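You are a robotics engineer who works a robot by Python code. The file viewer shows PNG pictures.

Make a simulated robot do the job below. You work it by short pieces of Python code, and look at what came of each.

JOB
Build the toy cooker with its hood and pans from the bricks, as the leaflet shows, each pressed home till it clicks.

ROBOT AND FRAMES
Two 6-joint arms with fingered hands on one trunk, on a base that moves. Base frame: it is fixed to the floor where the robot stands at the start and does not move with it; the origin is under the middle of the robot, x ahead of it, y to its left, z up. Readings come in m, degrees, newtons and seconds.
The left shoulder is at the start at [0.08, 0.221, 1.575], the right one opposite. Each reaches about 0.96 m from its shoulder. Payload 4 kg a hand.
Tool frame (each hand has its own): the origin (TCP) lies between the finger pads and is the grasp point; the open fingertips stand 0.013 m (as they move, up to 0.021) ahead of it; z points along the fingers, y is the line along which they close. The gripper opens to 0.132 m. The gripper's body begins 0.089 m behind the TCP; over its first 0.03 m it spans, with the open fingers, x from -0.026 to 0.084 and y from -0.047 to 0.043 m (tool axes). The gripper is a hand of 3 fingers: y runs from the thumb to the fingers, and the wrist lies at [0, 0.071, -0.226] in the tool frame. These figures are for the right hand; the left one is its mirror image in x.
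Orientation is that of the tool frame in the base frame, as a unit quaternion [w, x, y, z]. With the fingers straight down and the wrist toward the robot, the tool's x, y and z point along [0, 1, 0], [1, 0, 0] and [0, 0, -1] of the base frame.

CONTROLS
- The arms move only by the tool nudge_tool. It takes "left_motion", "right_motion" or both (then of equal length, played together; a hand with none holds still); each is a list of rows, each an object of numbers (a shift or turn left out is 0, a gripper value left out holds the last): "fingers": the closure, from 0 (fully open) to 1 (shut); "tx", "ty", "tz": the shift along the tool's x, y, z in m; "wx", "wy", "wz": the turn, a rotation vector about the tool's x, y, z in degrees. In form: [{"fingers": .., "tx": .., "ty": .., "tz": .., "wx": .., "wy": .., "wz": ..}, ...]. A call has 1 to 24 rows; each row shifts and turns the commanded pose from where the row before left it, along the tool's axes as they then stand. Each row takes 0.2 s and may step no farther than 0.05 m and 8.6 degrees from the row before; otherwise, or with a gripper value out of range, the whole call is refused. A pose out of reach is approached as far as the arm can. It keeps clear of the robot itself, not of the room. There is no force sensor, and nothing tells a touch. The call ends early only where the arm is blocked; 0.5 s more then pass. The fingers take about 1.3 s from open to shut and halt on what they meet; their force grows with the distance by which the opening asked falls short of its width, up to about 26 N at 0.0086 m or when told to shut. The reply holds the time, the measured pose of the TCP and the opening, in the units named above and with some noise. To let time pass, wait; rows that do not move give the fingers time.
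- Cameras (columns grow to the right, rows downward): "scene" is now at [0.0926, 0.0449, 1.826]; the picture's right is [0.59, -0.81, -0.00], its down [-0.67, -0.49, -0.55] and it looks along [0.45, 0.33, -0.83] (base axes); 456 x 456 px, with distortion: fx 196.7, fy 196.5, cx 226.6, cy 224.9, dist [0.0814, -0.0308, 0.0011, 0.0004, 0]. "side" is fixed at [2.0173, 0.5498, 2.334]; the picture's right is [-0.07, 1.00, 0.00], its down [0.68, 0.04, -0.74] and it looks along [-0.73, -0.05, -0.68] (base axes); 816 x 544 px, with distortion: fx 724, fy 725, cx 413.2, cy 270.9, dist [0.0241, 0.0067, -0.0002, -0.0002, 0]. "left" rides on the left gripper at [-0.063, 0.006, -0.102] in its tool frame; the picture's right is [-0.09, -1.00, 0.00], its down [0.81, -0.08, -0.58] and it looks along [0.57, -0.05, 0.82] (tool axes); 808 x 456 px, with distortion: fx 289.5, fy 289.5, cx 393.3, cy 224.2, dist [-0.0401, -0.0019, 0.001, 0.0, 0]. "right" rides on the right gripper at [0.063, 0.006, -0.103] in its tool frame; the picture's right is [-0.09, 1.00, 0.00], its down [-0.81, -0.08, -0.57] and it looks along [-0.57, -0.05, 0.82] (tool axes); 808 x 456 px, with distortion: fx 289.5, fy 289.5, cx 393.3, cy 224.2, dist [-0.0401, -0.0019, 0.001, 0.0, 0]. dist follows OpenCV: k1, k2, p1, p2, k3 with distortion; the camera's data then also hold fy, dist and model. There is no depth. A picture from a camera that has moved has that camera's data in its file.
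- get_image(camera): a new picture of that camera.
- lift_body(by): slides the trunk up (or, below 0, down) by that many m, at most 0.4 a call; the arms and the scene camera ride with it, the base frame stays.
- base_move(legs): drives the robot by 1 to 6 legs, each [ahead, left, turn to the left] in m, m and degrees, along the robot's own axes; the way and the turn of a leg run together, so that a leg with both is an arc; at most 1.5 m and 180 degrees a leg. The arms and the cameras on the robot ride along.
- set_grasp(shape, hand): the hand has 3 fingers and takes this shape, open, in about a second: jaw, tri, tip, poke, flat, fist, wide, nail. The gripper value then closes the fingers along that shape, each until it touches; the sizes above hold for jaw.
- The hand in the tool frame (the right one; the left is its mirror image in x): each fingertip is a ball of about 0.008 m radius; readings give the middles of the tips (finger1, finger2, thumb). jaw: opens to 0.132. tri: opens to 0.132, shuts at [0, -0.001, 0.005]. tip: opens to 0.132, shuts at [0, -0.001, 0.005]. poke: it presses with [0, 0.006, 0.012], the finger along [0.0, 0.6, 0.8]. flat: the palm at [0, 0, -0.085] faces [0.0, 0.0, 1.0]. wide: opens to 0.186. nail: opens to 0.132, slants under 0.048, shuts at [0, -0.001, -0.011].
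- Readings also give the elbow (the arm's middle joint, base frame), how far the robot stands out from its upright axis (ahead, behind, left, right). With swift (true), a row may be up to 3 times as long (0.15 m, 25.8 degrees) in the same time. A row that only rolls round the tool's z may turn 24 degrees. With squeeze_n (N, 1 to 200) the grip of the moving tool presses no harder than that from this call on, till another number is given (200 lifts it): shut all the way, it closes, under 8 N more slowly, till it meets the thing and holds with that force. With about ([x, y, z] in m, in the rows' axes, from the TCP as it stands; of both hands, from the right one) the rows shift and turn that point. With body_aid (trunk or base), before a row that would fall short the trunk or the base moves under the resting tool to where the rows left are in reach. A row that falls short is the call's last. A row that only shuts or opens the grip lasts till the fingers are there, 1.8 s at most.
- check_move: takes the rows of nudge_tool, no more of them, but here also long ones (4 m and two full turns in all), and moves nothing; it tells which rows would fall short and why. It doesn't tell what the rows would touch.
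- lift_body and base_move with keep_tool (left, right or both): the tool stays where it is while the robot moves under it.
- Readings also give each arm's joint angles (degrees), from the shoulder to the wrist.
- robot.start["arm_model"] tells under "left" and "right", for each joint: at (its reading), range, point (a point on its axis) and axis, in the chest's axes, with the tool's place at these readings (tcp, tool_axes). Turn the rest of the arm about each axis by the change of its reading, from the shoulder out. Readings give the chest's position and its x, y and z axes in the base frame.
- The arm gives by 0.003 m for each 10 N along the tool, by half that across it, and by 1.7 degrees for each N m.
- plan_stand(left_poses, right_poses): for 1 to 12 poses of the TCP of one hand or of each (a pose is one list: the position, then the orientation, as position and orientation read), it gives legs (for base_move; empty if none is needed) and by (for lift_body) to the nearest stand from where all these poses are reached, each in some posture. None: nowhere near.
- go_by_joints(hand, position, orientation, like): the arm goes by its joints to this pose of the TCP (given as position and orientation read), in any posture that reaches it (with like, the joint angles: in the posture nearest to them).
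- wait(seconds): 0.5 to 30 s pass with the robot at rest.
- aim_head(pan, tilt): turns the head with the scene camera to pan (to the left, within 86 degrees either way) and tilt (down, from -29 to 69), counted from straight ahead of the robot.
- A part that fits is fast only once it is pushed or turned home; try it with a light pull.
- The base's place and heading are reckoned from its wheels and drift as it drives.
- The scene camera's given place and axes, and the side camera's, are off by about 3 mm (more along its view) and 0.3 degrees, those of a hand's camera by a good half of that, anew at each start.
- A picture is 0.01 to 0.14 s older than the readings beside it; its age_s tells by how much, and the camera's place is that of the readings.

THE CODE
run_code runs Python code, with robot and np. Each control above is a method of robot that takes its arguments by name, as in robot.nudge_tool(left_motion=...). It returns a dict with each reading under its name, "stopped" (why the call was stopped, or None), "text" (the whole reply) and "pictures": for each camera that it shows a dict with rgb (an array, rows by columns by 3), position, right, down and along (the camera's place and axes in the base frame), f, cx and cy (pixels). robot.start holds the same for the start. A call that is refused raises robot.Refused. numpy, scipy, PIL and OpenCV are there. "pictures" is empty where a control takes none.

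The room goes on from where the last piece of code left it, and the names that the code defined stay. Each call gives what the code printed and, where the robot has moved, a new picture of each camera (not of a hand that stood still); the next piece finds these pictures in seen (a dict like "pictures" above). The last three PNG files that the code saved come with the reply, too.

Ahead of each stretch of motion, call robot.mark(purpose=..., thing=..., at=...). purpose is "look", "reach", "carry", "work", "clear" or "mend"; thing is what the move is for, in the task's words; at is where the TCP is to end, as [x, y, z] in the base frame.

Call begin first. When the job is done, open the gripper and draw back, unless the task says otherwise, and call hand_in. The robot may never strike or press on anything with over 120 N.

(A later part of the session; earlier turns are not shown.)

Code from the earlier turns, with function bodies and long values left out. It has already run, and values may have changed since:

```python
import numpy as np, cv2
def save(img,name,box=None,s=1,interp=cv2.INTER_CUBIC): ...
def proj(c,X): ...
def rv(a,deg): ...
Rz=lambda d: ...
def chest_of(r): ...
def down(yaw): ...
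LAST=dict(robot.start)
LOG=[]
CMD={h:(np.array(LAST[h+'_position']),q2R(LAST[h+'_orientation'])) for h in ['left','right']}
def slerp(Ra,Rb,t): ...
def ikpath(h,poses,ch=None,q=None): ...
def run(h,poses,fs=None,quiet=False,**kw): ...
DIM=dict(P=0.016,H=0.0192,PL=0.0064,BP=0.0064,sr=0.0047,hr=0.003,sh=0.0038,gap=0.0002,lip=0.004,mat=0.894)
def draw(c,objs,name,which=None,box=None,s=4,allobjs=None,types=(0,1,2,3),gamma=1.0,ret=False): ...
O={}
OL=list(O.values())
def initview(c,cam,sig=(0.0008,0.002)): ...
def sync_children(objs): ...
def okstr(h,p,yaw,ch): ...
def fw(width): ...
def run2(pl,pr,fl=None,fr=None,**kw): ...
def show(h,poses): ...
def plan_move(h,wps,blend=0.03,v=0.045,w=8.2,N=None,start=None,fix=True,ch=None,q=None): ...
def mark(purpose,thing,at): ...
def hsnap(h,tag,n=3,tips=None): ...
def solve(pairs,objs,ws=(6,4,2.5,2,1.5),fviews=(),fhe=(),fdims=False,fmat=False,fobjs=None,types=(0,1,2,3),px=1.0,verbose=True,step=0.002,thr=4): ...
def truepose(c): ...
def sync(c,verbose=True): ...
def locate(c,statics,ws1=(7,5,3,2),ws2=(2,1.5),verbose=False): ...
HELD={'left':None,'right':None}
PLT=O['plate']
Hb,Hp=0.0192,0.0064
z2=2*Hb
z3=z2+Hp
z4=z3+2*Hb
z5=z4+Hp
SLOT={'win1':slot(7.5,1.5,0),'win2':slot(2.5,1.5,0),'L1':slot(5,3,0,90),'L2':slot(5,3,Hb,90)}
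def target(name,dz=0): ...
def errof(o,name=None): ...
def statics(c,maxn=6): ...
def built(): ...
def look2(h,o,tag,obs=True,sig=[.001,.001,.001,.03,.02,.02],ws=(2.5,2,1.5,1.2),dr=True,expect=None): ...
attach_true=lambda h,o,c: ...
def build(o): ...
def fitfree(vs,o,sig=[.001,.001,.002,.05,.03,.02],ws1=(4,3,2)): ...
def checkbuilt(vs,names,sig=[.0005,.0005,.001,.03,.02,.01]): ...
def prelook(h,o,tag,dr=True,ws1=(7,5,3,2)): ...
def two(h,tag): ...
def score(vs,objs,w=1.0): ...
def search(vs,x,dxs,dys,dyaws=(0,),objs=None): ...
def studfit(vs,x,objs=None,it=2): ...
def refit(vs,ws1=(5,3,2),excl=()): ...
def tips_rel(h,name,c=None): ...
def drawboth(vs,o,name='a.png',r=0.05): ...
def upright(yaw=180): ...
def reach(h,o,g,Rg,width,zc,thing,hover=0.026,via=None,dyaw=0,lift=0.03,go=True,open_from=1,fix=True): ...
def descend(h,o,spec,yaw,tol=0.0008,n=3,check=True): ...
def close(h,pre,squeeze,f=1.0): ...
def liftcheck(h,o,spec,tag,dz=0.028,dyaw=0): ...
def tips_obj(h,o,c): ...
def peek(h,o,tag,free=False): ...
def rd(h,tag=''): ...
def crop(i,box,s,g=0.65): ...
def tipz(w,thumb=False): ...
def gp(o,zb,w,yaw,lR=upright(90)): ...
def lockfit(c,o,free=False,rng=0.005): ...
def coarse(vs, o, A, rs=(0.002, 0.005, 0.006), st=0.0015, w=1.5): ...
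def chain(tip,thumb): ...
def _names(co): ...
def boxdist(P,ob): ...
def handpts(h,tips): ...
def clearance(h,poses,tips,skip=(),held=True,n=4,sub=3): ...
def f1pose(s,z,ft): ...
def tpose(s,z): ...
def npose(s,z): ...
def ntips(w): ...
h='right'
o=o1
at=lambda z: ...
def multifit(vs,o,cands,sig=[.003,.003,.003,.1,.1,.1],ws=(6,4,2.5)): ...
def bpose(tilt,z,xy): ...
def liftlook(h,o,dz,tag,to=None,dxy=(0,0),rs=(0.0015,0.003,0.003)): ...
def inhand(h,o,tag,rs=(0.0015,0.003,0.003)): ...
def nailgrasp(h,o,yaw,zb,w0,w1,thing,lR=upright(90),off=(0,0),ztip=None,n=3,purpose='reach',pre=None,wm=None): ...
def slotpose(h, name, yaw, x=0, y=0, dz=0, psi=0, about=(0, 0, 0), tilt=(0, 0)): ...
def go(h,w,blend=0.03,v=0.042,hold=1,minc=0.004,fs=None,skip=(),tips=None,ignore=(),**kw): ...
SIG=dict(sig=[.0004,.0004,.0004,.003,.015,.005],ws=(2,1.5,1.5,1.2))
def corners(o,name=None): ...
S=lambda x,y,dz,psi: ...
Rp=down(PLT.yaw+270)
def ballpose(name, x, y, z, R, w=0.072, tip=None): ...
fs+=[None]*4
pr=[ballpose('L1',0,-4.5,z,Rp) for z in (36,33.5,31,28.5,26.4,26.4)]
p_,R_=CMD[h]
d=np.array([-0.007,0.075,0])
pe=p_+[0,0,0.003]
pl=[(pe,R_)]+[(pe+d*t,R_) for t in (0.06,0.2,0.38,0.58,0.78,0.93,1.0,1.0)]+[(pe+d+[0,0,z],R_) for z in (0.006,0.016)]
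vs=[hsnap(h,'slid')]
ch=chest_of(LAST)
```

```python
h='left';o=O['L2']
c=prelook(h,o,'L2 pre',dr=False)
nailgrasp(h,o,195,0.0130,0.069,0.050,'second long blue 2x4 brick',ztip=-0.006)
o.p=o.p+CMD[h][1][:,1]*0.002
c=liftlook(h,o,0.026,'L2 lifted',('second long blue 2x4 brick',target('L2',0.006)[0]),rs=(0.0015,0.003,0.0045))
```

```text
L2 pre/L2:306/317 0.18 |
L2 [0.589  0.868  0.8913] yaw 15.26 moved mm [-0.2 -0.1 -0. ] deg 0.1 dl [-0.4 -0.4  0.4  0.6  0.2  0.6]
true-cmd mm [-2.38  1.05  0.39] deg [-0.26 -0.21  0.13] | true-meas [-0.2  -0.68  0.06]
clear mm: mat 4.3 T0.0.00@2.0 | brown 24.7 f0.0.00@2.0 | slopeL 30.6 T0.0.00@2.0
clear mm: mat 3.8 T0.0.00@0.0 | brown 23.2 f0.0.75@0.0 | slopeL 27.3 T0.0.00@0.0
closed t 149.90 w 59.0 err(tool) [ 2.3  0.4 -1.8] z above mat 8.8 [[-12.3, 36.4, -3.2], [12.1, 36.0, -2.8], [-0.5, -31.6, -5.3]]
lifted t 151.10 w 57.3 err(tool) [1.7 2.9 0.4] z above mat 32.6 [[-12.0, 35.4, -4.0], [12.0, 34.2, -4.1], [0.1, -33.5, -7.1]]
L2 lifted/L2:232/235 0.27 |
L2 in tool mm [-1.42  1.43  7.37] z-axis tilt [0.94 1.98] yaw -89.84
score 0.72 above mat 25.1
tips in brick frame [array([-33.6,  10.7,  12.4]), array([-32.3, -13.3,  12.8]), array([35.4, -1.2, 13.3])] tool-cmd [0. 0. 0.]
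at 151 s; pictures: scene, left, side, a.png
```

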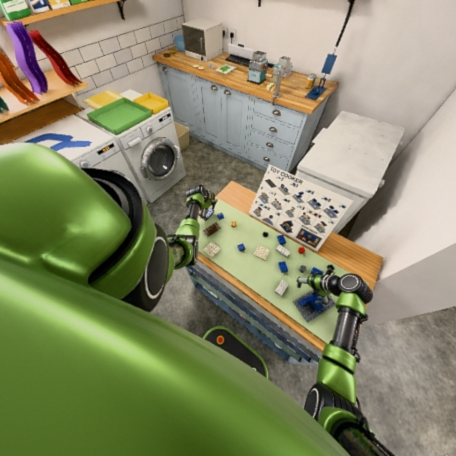

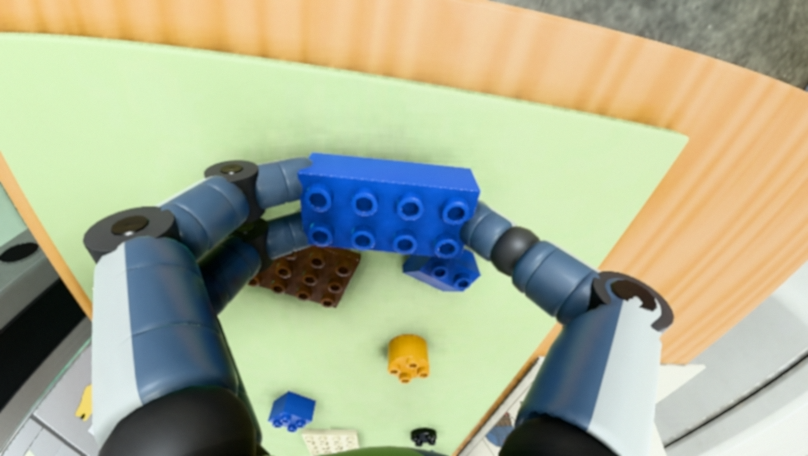

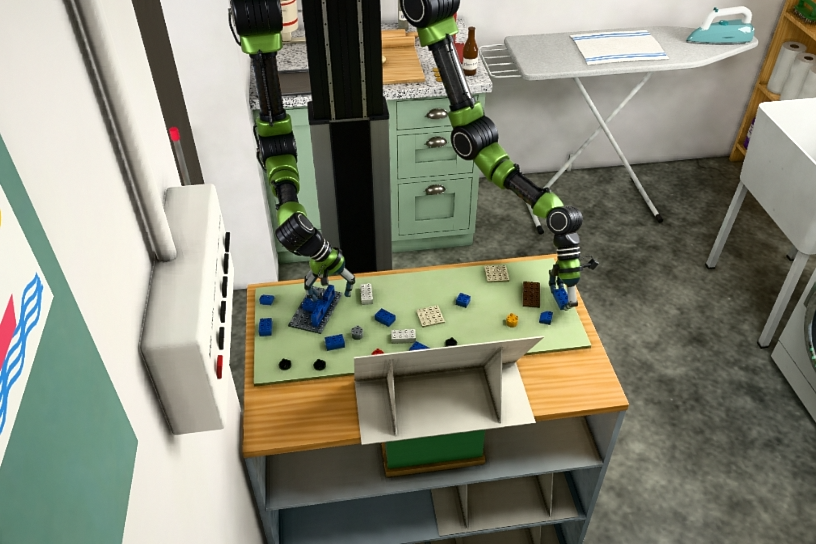

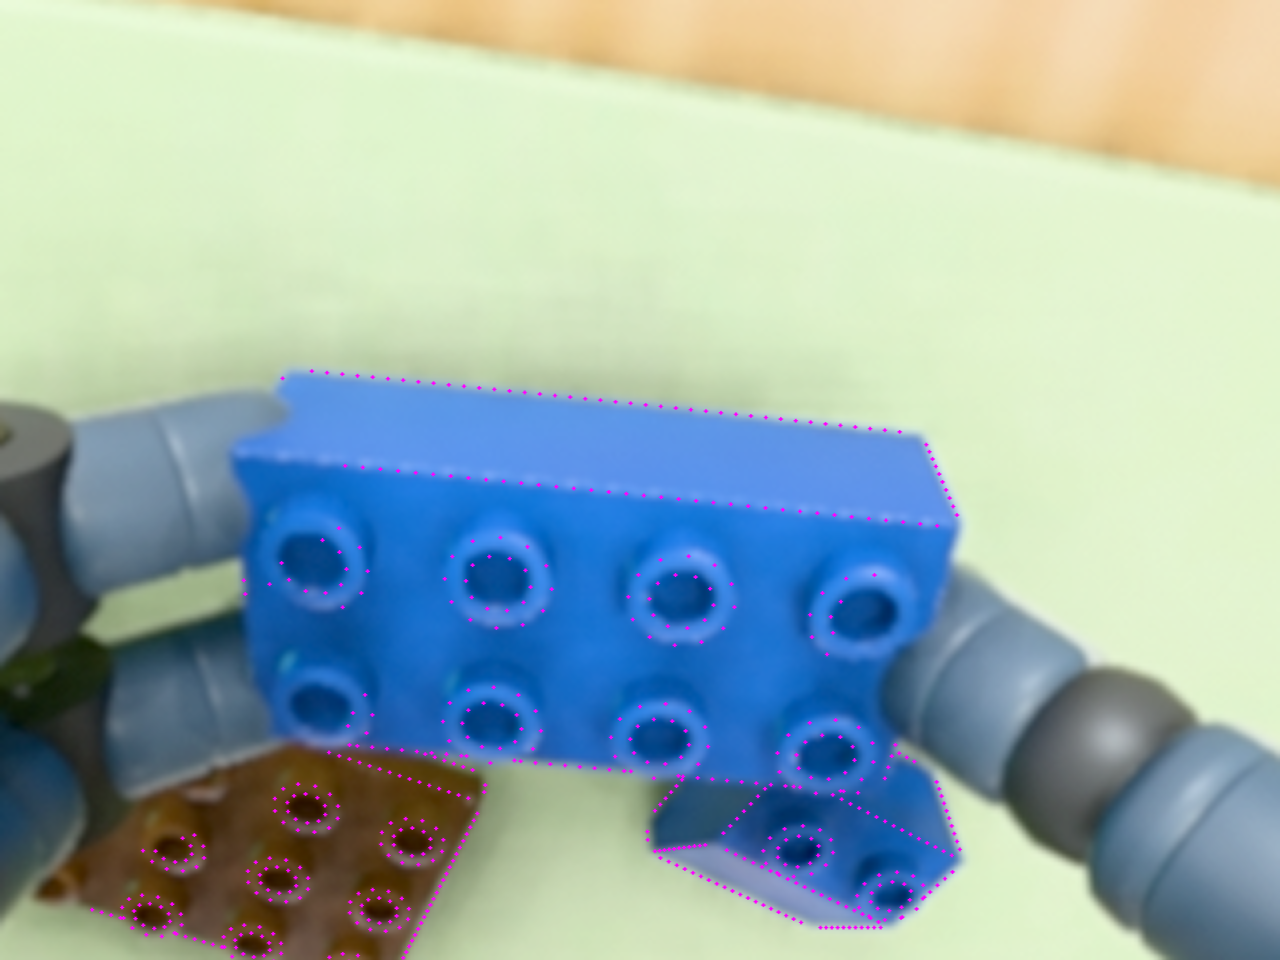

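```python
def handspheres(h,pose,tips):
    P,Rr,N=handpts(h,tips);k=[i for i,n in enumerate(N) if n!='body'];sg=-1 if h=='left' else 1
    E_=np.array([[0,0,-0.115],[sg*0.063,0.006,-0.105],[sg*0.035,0,-0.11],[0,0.02,-0.16],[0,0.05,-0.20],[0,0.071,-0.226]]);Er=[0.048,0.028,0.03,0.045,0.05,0.06]
    return np.r_[P[k],E_]@pose[1].T+pose[0],np.r_[Rr[k],Er]
def handgap(pl,pr,tl=None,tr=None):
    n=max(len(pl),len(pr));g=[]
    for i in range(n):
        A_,ra=handspheres('left',pl[min(i,len(pl)-1)],tl or LAST['left_fingertips']);B_,rb=handspheres('right',pr[min(i,len(pr)-1)],tr or LAST['right_fingertips'])
        g.append((np.linalg.norm(A_[:,None]-B_[None],axis=2)-ra[:,None]-rb[None]).min())
    return min(g),int(np.argmin(g))
def go2(wl,wr,bl=0.03,br=0.03,v=0.042,minc=0.004,fl=None,fr=None,delay=(0,0),ignore=(),tl=None,tr=None,skip=(),ming=0.02,**kw):
    pl=[CMD['left']]*delay[0]+plan_move('left',wl,blend=bl,v=v);pr=[CMD['right']]*delay[1]+plan_move('right',wr,blend=br,v=v);n=max(len(pl),len(pr))+1
    pl+=[pl[-1]]*(n-len(pl));pr+=[pr[-1]]*(n-len(pr));ok=True
    for hh,pp,tt in(('left',pl,tl),('right',pr,tr)):
        show(hh,pp);ok&=ikpath(hh,pp)[1].max()<5e-4;cl=clearance(hh,pp,tt or LAST[hh+'_fingertips'],skip=skip);ok&=min(v_[0] for k,v_ in cl.items() if k not in ignore)>minc
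    g=handgap(pl,pr,tl,tr);print('hand gap %.3f at row %d'%g);ok&=g[0]>ming
    if ok: run2(pl,pr,fl(n) if fl else None,fr(n) if fr else None,**kw)
    else: print('NOT RUN')
    return ok
YL=PLT.yaw+90;RC=(0,-32,0)
P1=slotpose(h,'L2',YL,0,74,10);p_,R_=CMD[h];pr_,Rr_=CMD['right']
OBS=(np.array([0.695,0.025,0.965]),down(218))
print(handgap([slotpose(h,'L2',YL,0,0,3)],[OBS]))
ok=go2([(np.r_[p_[:2]+[0,-0.03],0.95],slerp(R_,P1[1],0.05)),(np.r_[P1[0][:2]+[0.01,0.05],0.955],slerp(R_,P1[1],0.97)),P1],[(pr_+[0,-0.02,0.018],Rr_),OBS],bl=[0.03,0.03],br=[0.015])
if ok: vs=look2(h,o,'L2 front',sig=[.001,.001,.001,.015,.015,.01])
```

```text
(np.float64(0.07863097128400691), 0)
left 18 rows; max err 0.0000 q4 min 55 q6 min -86.0 q7 [135.  87.] bad rows [] z min 0.934
clear mm: win1 6.5 T0.0.25@16.0 | win2 8.6 T0.0.25@16.0 | L1 11.0 T0.0.00@16.0 | slopeL 17.3 held@0.0
right 18 rows; max err 0.0000 q4 min 91 q6 min -88.4 q7 [ 99. 129.] bad rows [] z min 0.964
clear mm: win2 12.4 T0.0.00@2.3 | win1 15.8 T0.0.00@1.0 | L1 28.6 f0.0.00@0.0 | b1 36.5 T0.0.00@8.0
hand gap 0.140 at row 16
left t=155.7 pos [0.6541 0.2606 0.9348] err mm [ 2.4 -0.2  0.6] rot err [-0.03 -0.12  0.1 ] grip 0.0571 q [-28.4, 25.4, 0.0, 55.9, 38.4, -81.7, 87.5] chest z 1.5735 stopped None
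right t=155.7 pos [0.6952 0.0226 0.9664] err mm [ 0.2 -2.4  1.4] rot err [ 0.11 -0.31  0.46] grip 0.0722 q [20.6, 0.8, 0.0, 94.4, 30.5, -68.1, 128.2] chest z 1.5735 stopped None
L2 front/L2:227/237 0.24 | L2 front/plate:572/599 0.32 | L2 front obs/L2:121/123 0.18 | L2 front obs/plate:965/979 0.19 |
ERR (array([ 2.15, 73.2 , 10.23]), array([-0.3 ,  0.45,  0.34])) sd [0.17 0.15 0.18] | plate [0.636  0.1903 0.8913] -13.63 | tool-cmd (plate axes) [ 2.02 -0.55  0.07] in tool [-1.62  1.27  7.2 ]
at 156 s; pictures: scene, right, left, side, a.png
```

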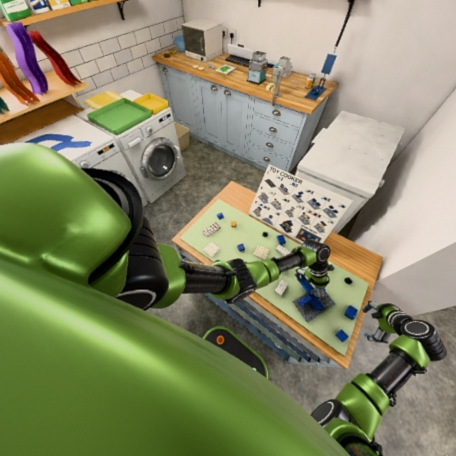

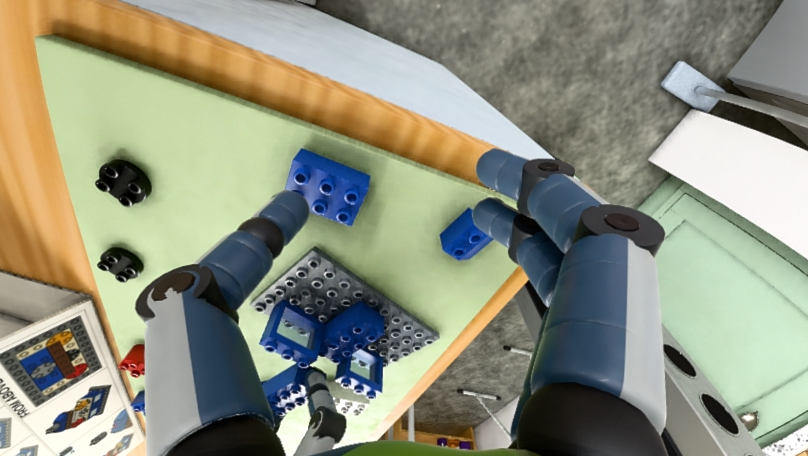

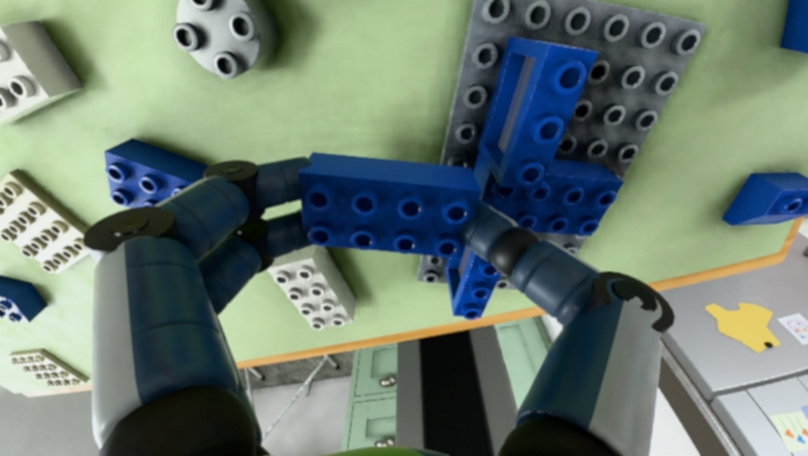

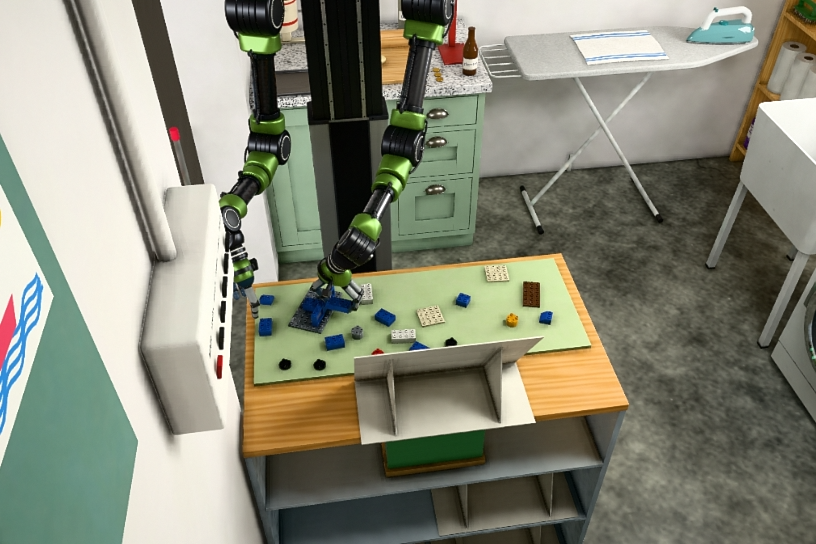

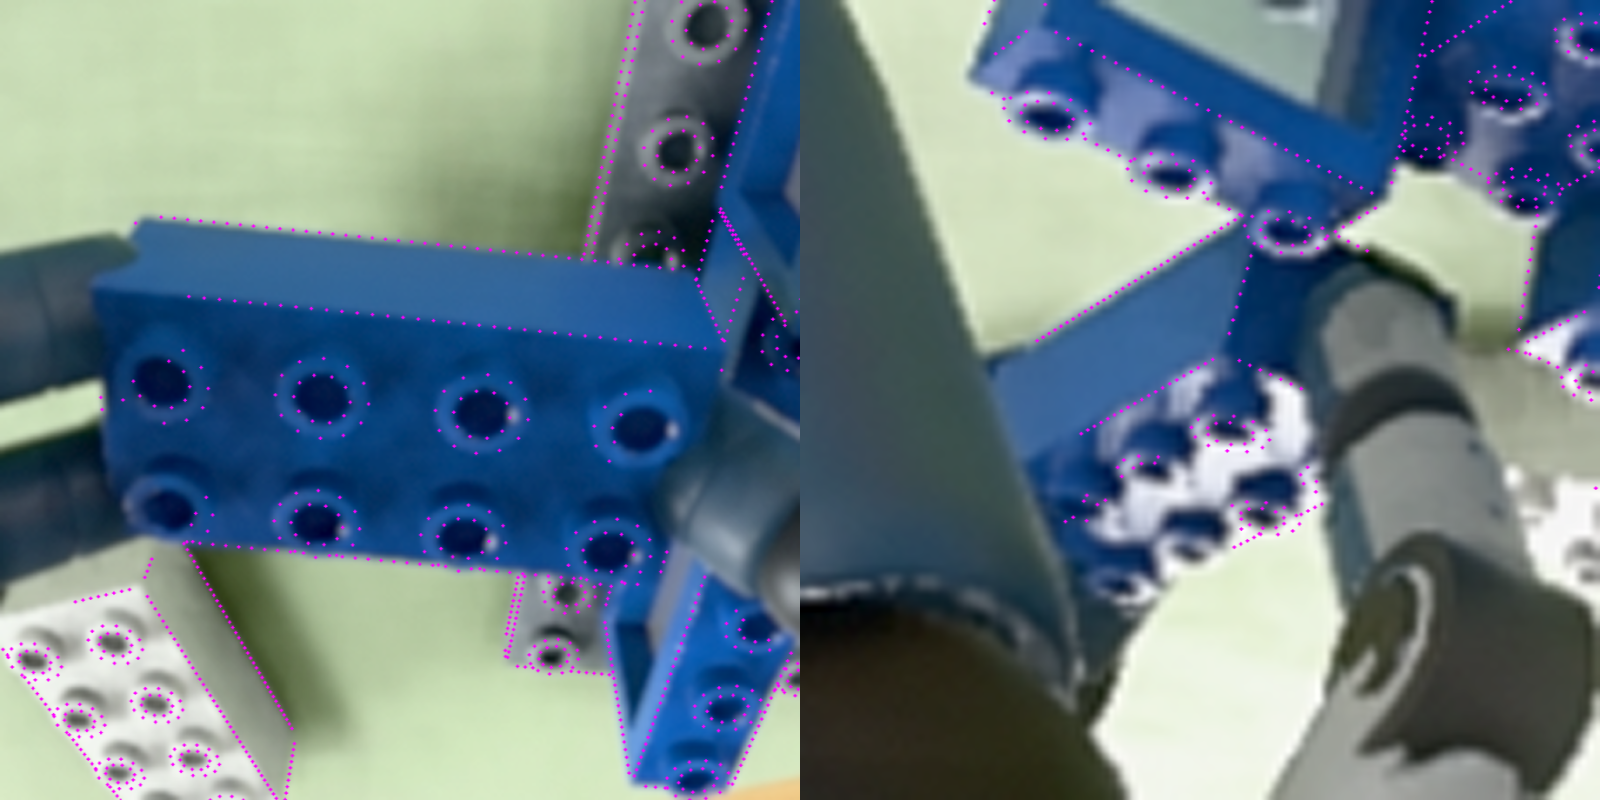

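```python
c=vs[0];attach_true(h,o,c);sync(c,False)
S=lambda x,y,dz,psi:slotpose(h,'L2',YL,x,y,dz,psi,RC)
run(h,[S(1.2,69.5,9,2.5),S(1.2,67.5,8,3.7),S(1.2,67.5,8,3.7)])
vs=look2(h,o,'L2 A',**SIG);corners(o);
```

```text
left t=157.3 pos [0.6511 0.2553 0.9322] err mm [1.9 0.5 0.2] rot err [ 0.19  0.11 -0.07] grip 0.0571 q [-29.2, 24.1, 0.0, 57.7, 38.0, -79.4, 90.7] chest z 1.5734 stopped None
L2 A/L2:221/237 0.25 | L2 A/plate:606/630 0.36 | L2 A obs/L2:121/123 0.20 | L2 A obs/plate:964/978 0.18 |
ERR (array([-0.28, 68.16,  7.96]), array([0.01, 0.13, 3.47])) sd [0.13 0.14 0.16] | plate [0.636  0.1903 0.8913] -13.57 | tool-cmd (plate axes) [ 0.49  0.84 -0.04] in tool [-1.63  1.21  7.2 ]
corners [[-14.2, 35.38, 7.99], [17.5, 37.3, 7.92], [-18.05, 99.02, 8.0], [13.65, 100.94, 7.93], [-14.16, 35.38, 27.19], [17.54, 37.3, 27.12], [-18.01, 99.02, 27.2], [13.69, 100.94, 27.13]]
at 157 s; pictures: scene, left, side, a.png
```

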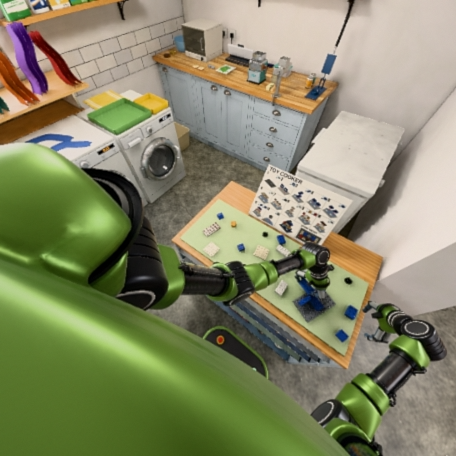

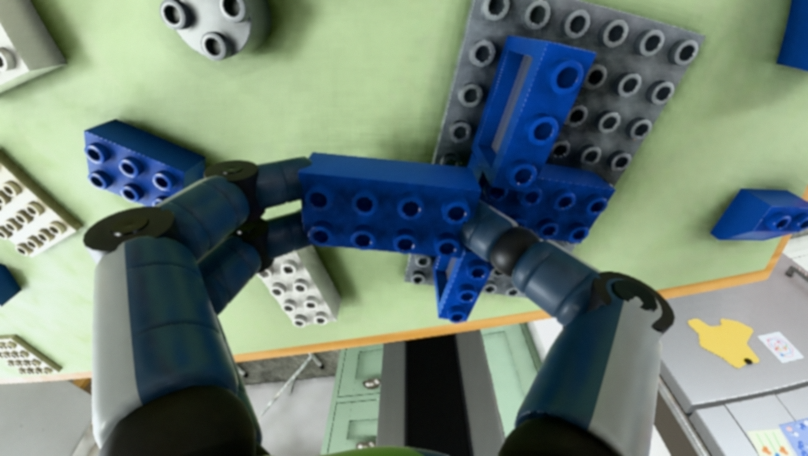

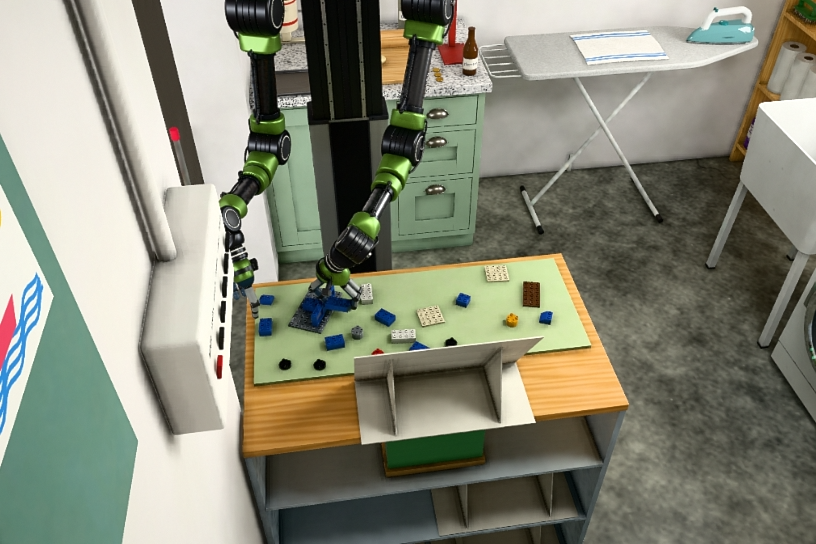

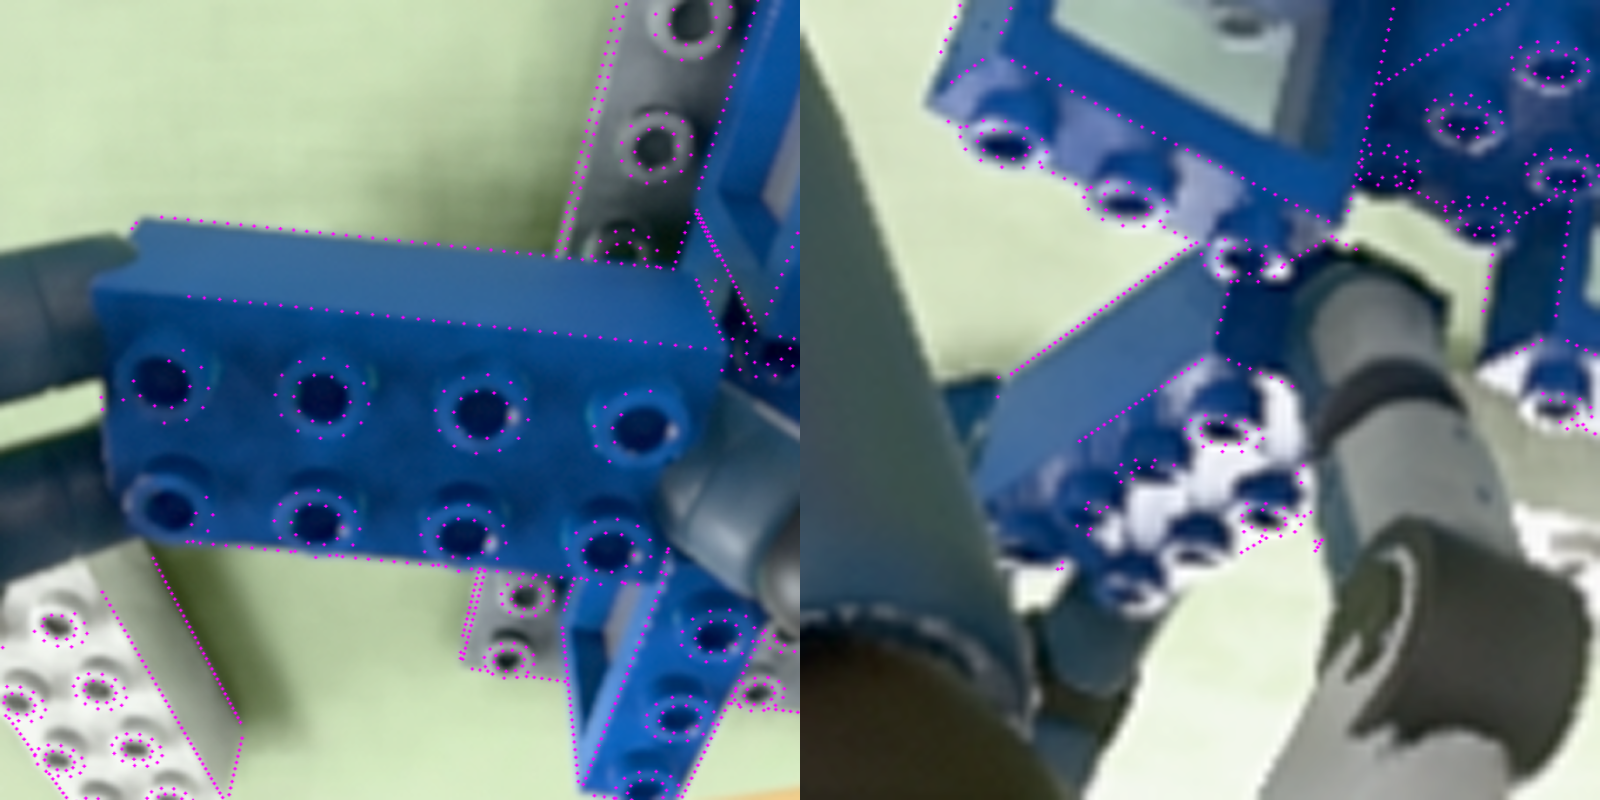

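```python
c=vs[0];attach_true(h,o,c);sync(c,False)
pl=[S(1.3,65,7.7,3.7),S(1.2,63.3,7.5,3.7),S(1.0,63.3,7.5,3.7),S(-0.6,63.3,7.5,3.7),S(-0.65,63,7.5,3.7),S(-0.65,60.8,7.5,2.5),S(-0.6,58,7.5,0.8),S(-0.6,54,7.5,0),S(-0.6,50,7.5,0)]
run(h,pl)
vs=look2(h,o,'L2 in',**SIG);corners(o);
```

```text
left t=159.4 pos [0.6451 0.2381 0.9318] err mm [-0.1  0.1  0.3] rot err [0.06 0.08 0.28] grip 0.0571 q [-31.2, 25.1, 0.0, 56.0, 38.1, -79.6, 89.2] chest z 1.5735 stopped None
L2 in/L2:213/223 0.28 | L2 in/plate:274/647 0.69 | L2 in obs/L2:137/139 0.20 | L2 in obs/plate:756/981 0.57 |
ERR (array([-0.34, 50.13,  7.09]), array([-0.12,  0.1 ,  0.36])) sd [0.14 0.15 0.16] | plate [0.6359 0.1903 0.8913] -13.66 | tool-cmd (plate axes) [ 0.22 -0.02 -0.39] in tool [-1.64  1.23  7.21]
corners [[-16.02, 18.15, 7.19], [15.74, 18.35, 7.13], [-16.42, 81.91, 7.05], [15.34, 82.11, 7.0], [-15.98, 18.19, 26.39], [15.78, 18.39, 26.33], [-16.38, 81.95, 26.25], [15.37, 82.15, 26.2]]
at 159 s; pictures: scene, left, side, a.png
```

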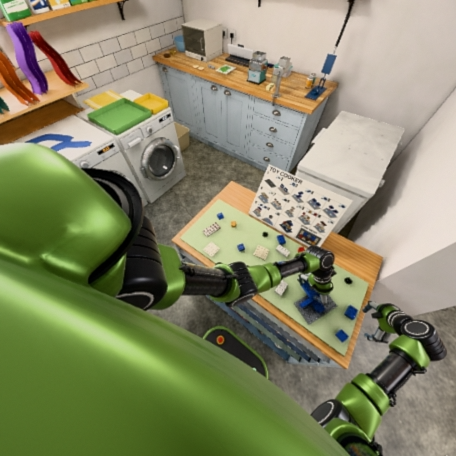

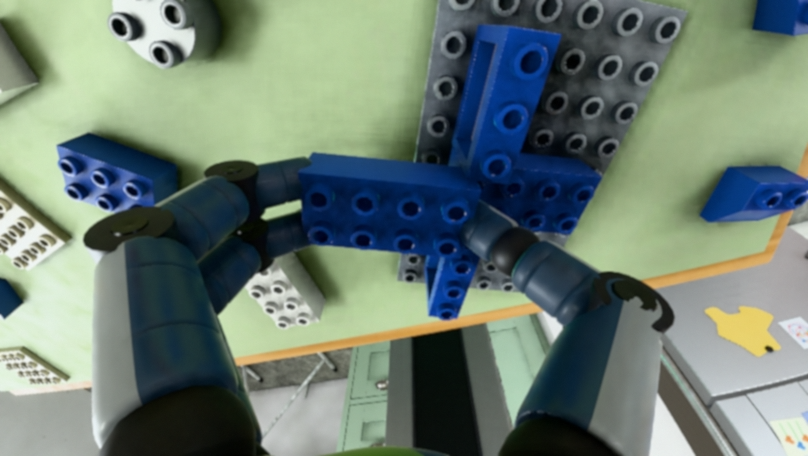

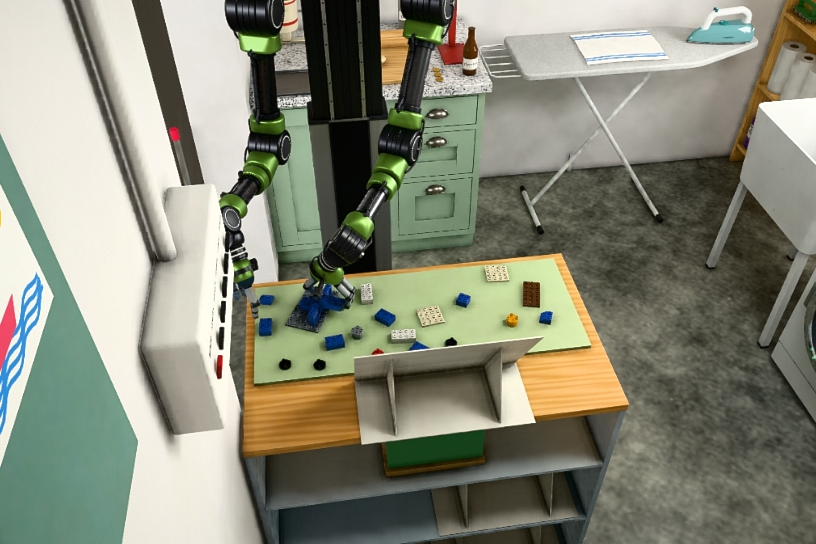

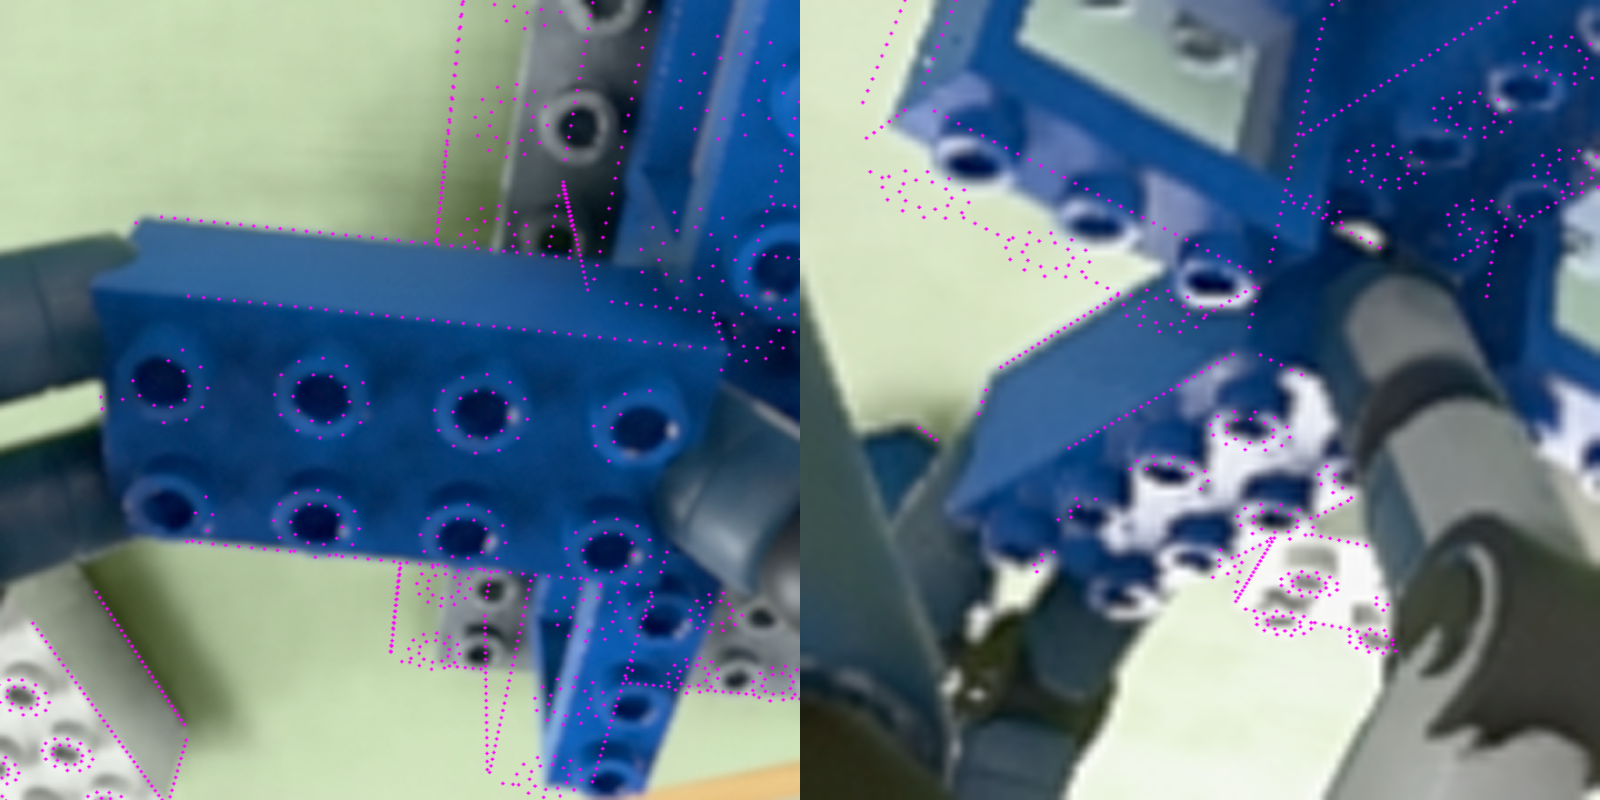

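```python
def replate(vs,dxs=(0,),dys=(0,),das=(0,)):
    for v in vs:
        initview(v,v['cam']);v['st']=statics(v,7)
        if len(v['st'])>=2: locate(v,v['st'],ws1=(5,3,2))
    search(vs,PLT,dxs,dys,das,built());refit(vs)
replate(vs,(0,),(-6,-9,-12),(-1,1))
fitfree(vs,o,[.0005,.0005,.0005,.01,.015,.01],(2,1.5));corners(o);checkbuilt(vs,['win1','win2','L1'],[.001,.001,.001,.03,.03,.02]);drawboth(vs,o)
```

```text
search plate 0.61 [0.6336 0.1815 0.8913] -13.9
plate [0.6337 0.1817 0.8913] -13.79 score 0.60
L2 in/L2:218/229 0.25 | L2 in obs/L2:142/143 0.18 |
ERR L2 (array([-0.44, 59.03,  7.04]), array([-0.21,  0.15,  0.55])) sd [0.15 0.16 0.16] plate [0.6337 0.1817 0.8913] -13.8
corners [[-16.01, 27.0, 7.2], [15.75, 27.31, 7.12], [-16.62, 90.76, 6.96], [15.14, 91.06, 6.88], [-15.97, 27.08, 26.4], [15.79, 27.38, 26.32], [-16.57, 90.83, 26.16], [15.19, 91.14, 26.08]]
check win1 (array([0.27, 0.15, 0.14]), array([-0.07, -0.35, -0.28])) sd z 0.16
check win2 (array([0.06, 0.05, 0.4 ]), array([ 0.58, -0.18, -0.29])) sd z 0.12
check L1 (array([-0.11, -0.02,  1.37]), array([ 2.33,  0.33, -0.09])) sd z 0.18
at 159 s; pictures: a.png
```

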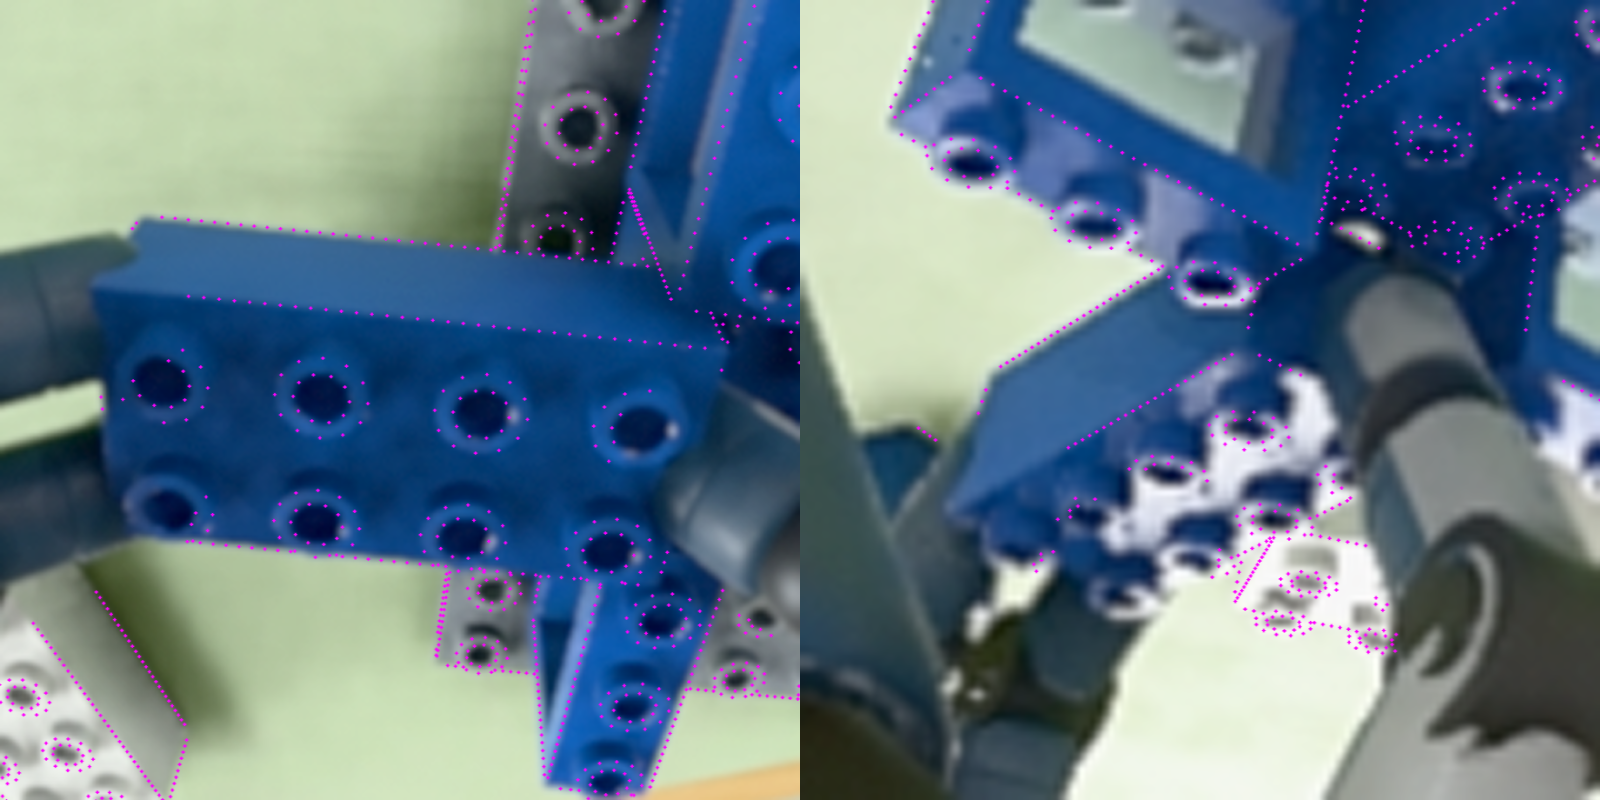

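```python
def bytag(t): return [x for x in LOG if x['tag'] in(t,t+' obs')][-2:]
pn,Rn=PLT.p.copy(),PLT.R.copy();L2p,L2R=o.p.copy(),o.R.copy()
PLT.p=np.array([0.636,0.1903,DIM['mat']]);PLT.R=Rz(-13.57);sync_children(OL);o.p=o.p+[0,0,0.3]
va=bytag('L2 front')+bytag('L2 A')
x=O['L1'];x.parent=None
for t in (0,2,4):
    x.p,x.R=target('L1',t*0.00056);x.R=rv(PLT.R[:,0],t+1e-9)@x.R
    solve([(v,[x]) for v in va],OL,ws=(2.5,2,1.5,1.2),fobjs={x:(x.p.copy(),x.R.copy(),[.0003,.0003,.003,.1,.03,.01],PLT.R)},verbose=False);print(errof(x),'score %.2f'%score(va,[x]));corners(x)
v=va[3];u=proj(v,x.p+[0,0,0.015])[0].astype(int);draw(v,OL,'a.png',box=(u[0]-70,u[1]-45,u[0]+70,u[1]+55),s=10,gamma=0.55)
build(x);PLT.p,PLT.R=pn,Rn;sync_children(OL);o.p,o.R=L2p,L2R
```

```text
(array([0.  , 0.13, 1.63]), array([ 2.86,  0.18, -0.22])) score 0.42
corners [[-16.0, -31.65, 0.09], [15.76, -31.76, -0.02], [-15.75, 32.03, 3.27], [16.01, 31.92, 3.17], [-15.94, -32.6, 19.26], [15.82, -32.72, 19.16], [-15.7, 31.08, 22.45], [16.06, 30.96, 22.34]]
(array([0.  , 0.14, 1.63]), array([ 2.88,  0.18, -0.21])) score 0.42
corners [[-16.0, -31.64, 0.08], [15.76, -31.76, -0.02], [-15.76, 32.03, 3.29], [16.0, 31.92, 3.18], [-15.94, -32.61, 19.26], [15.82, -32.72, 19.15], [-15.7, 31.07, 22.46], [16.06, 30.95, 22.36]]
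(array([0.  , 0.14, 1.64]), array([ 2.89,  0.19, -0.21])) score 0.42
corners [[-16.0, -31.64, 0.08], [15.76, -31.76, -0.02], [-15.76, 32.04, 3.3], [16.0, 31.92, 3.19], [-15.94, -32.61, 19.26], [15.82, -32.72, 19.15], [-15.7, 31.07, 22.47], [16.06, 30.95, 22.37]]
at 159 s; pictures: a.png
```

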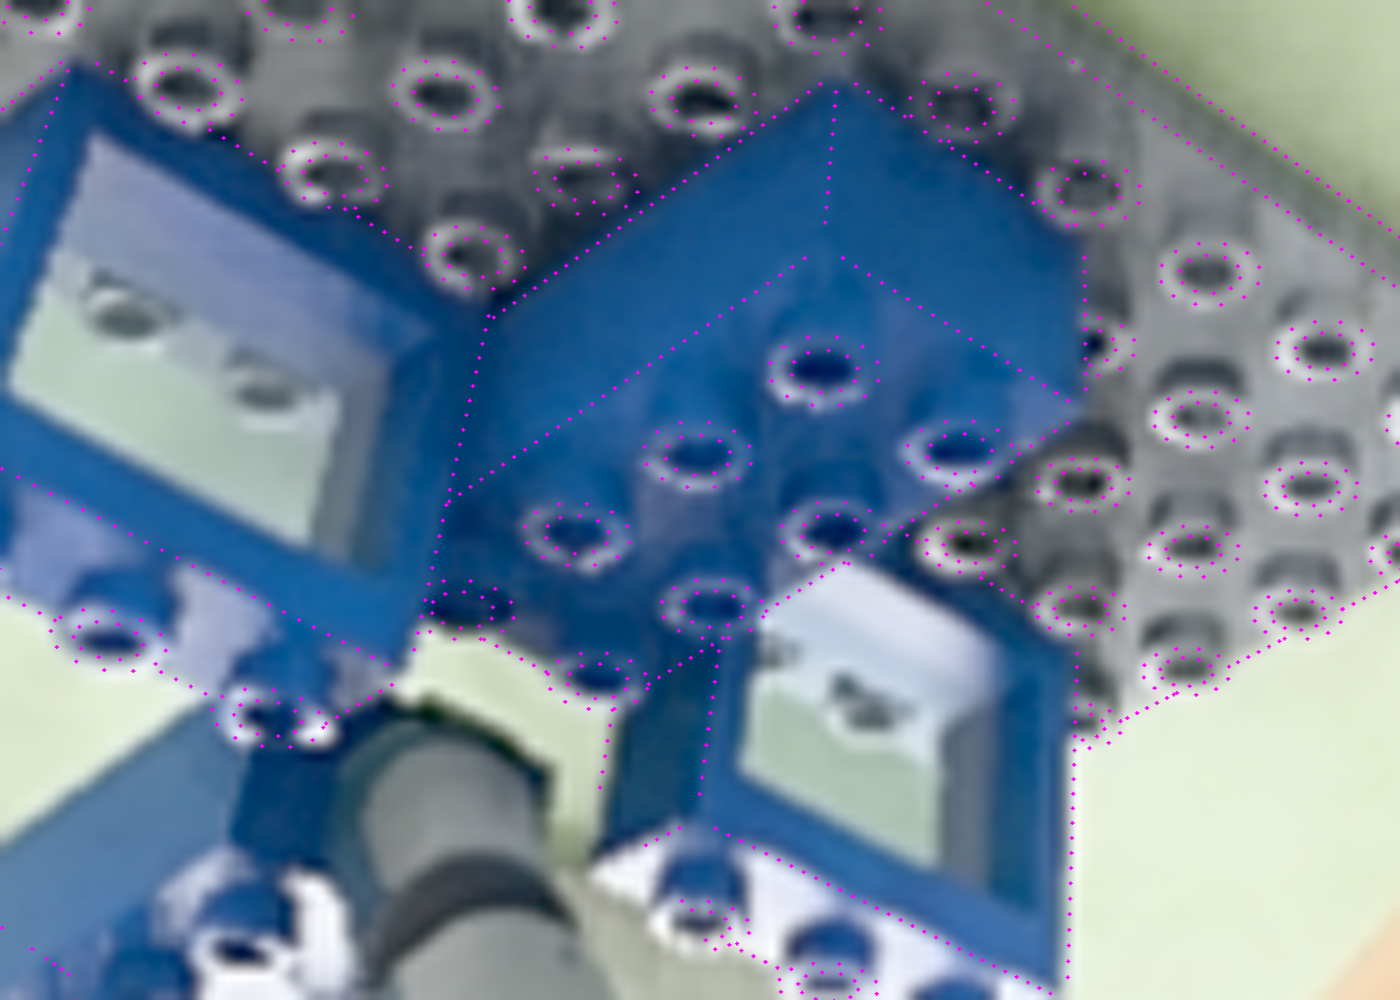

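```python
import inspect
names='fw ramp line nud plan_move show run run2 go go2 clearance handgap ntips tipz gp graspose nailgrasp liftlook inhand slotpose ballpose toolfor target build mark rd okstr ikdown ikpath chest_of down Rz rv upright hsnap two prelook peek heldlook look2 replate refit search fitfree multifit coarse checkbuilt corners errof sync attach_true predict truepose tips_obj tips_rel draw drawboth crop bytag save slot'.split()
for cam in ('scene','side'):
    r=robot.get_image(camera=cam);save(r['pictures'][cam]['rgb'],cam+'.png',s=2)
vs=two('left','ctx start');
replate(vs);o=O['L2'];h='left'
drawboth(vs,o,r=0.075)
rd('left');rd('right')
print(Hb,Hp,z2,z3,z4,z5,SLOT.keys())
```

```text
search plate 0.61 [0.6337 0.1815 0.8913] -13.9
plate [0.6337 0.1817 0.8913] -13.79 score 0.61
 t 159.40 w 57.1 err(tool) [ 0.2  0.1 -0.3] z above mat 40.5 [[-12.0, 35.4, -4.0], [12.0, 34.2, -4.1], [0.1, -33.5, -7.1]]
 t 159.40 w 72.2 err(tool) [ 1.8  1.2 -1.3] z above mat 75.0 [[11.3, 43.3, 5.3], [-11.8, 44.0, 5.2], [0.1, -45.0, 4.7]]
0.0192 0.0064 0.0384 0.0448 0.0832 0.0896 dict_keys(['win1', 'win2', 'L1', 'L2'])
at 159 s; pictures: scene.png, side.png, a.png
```

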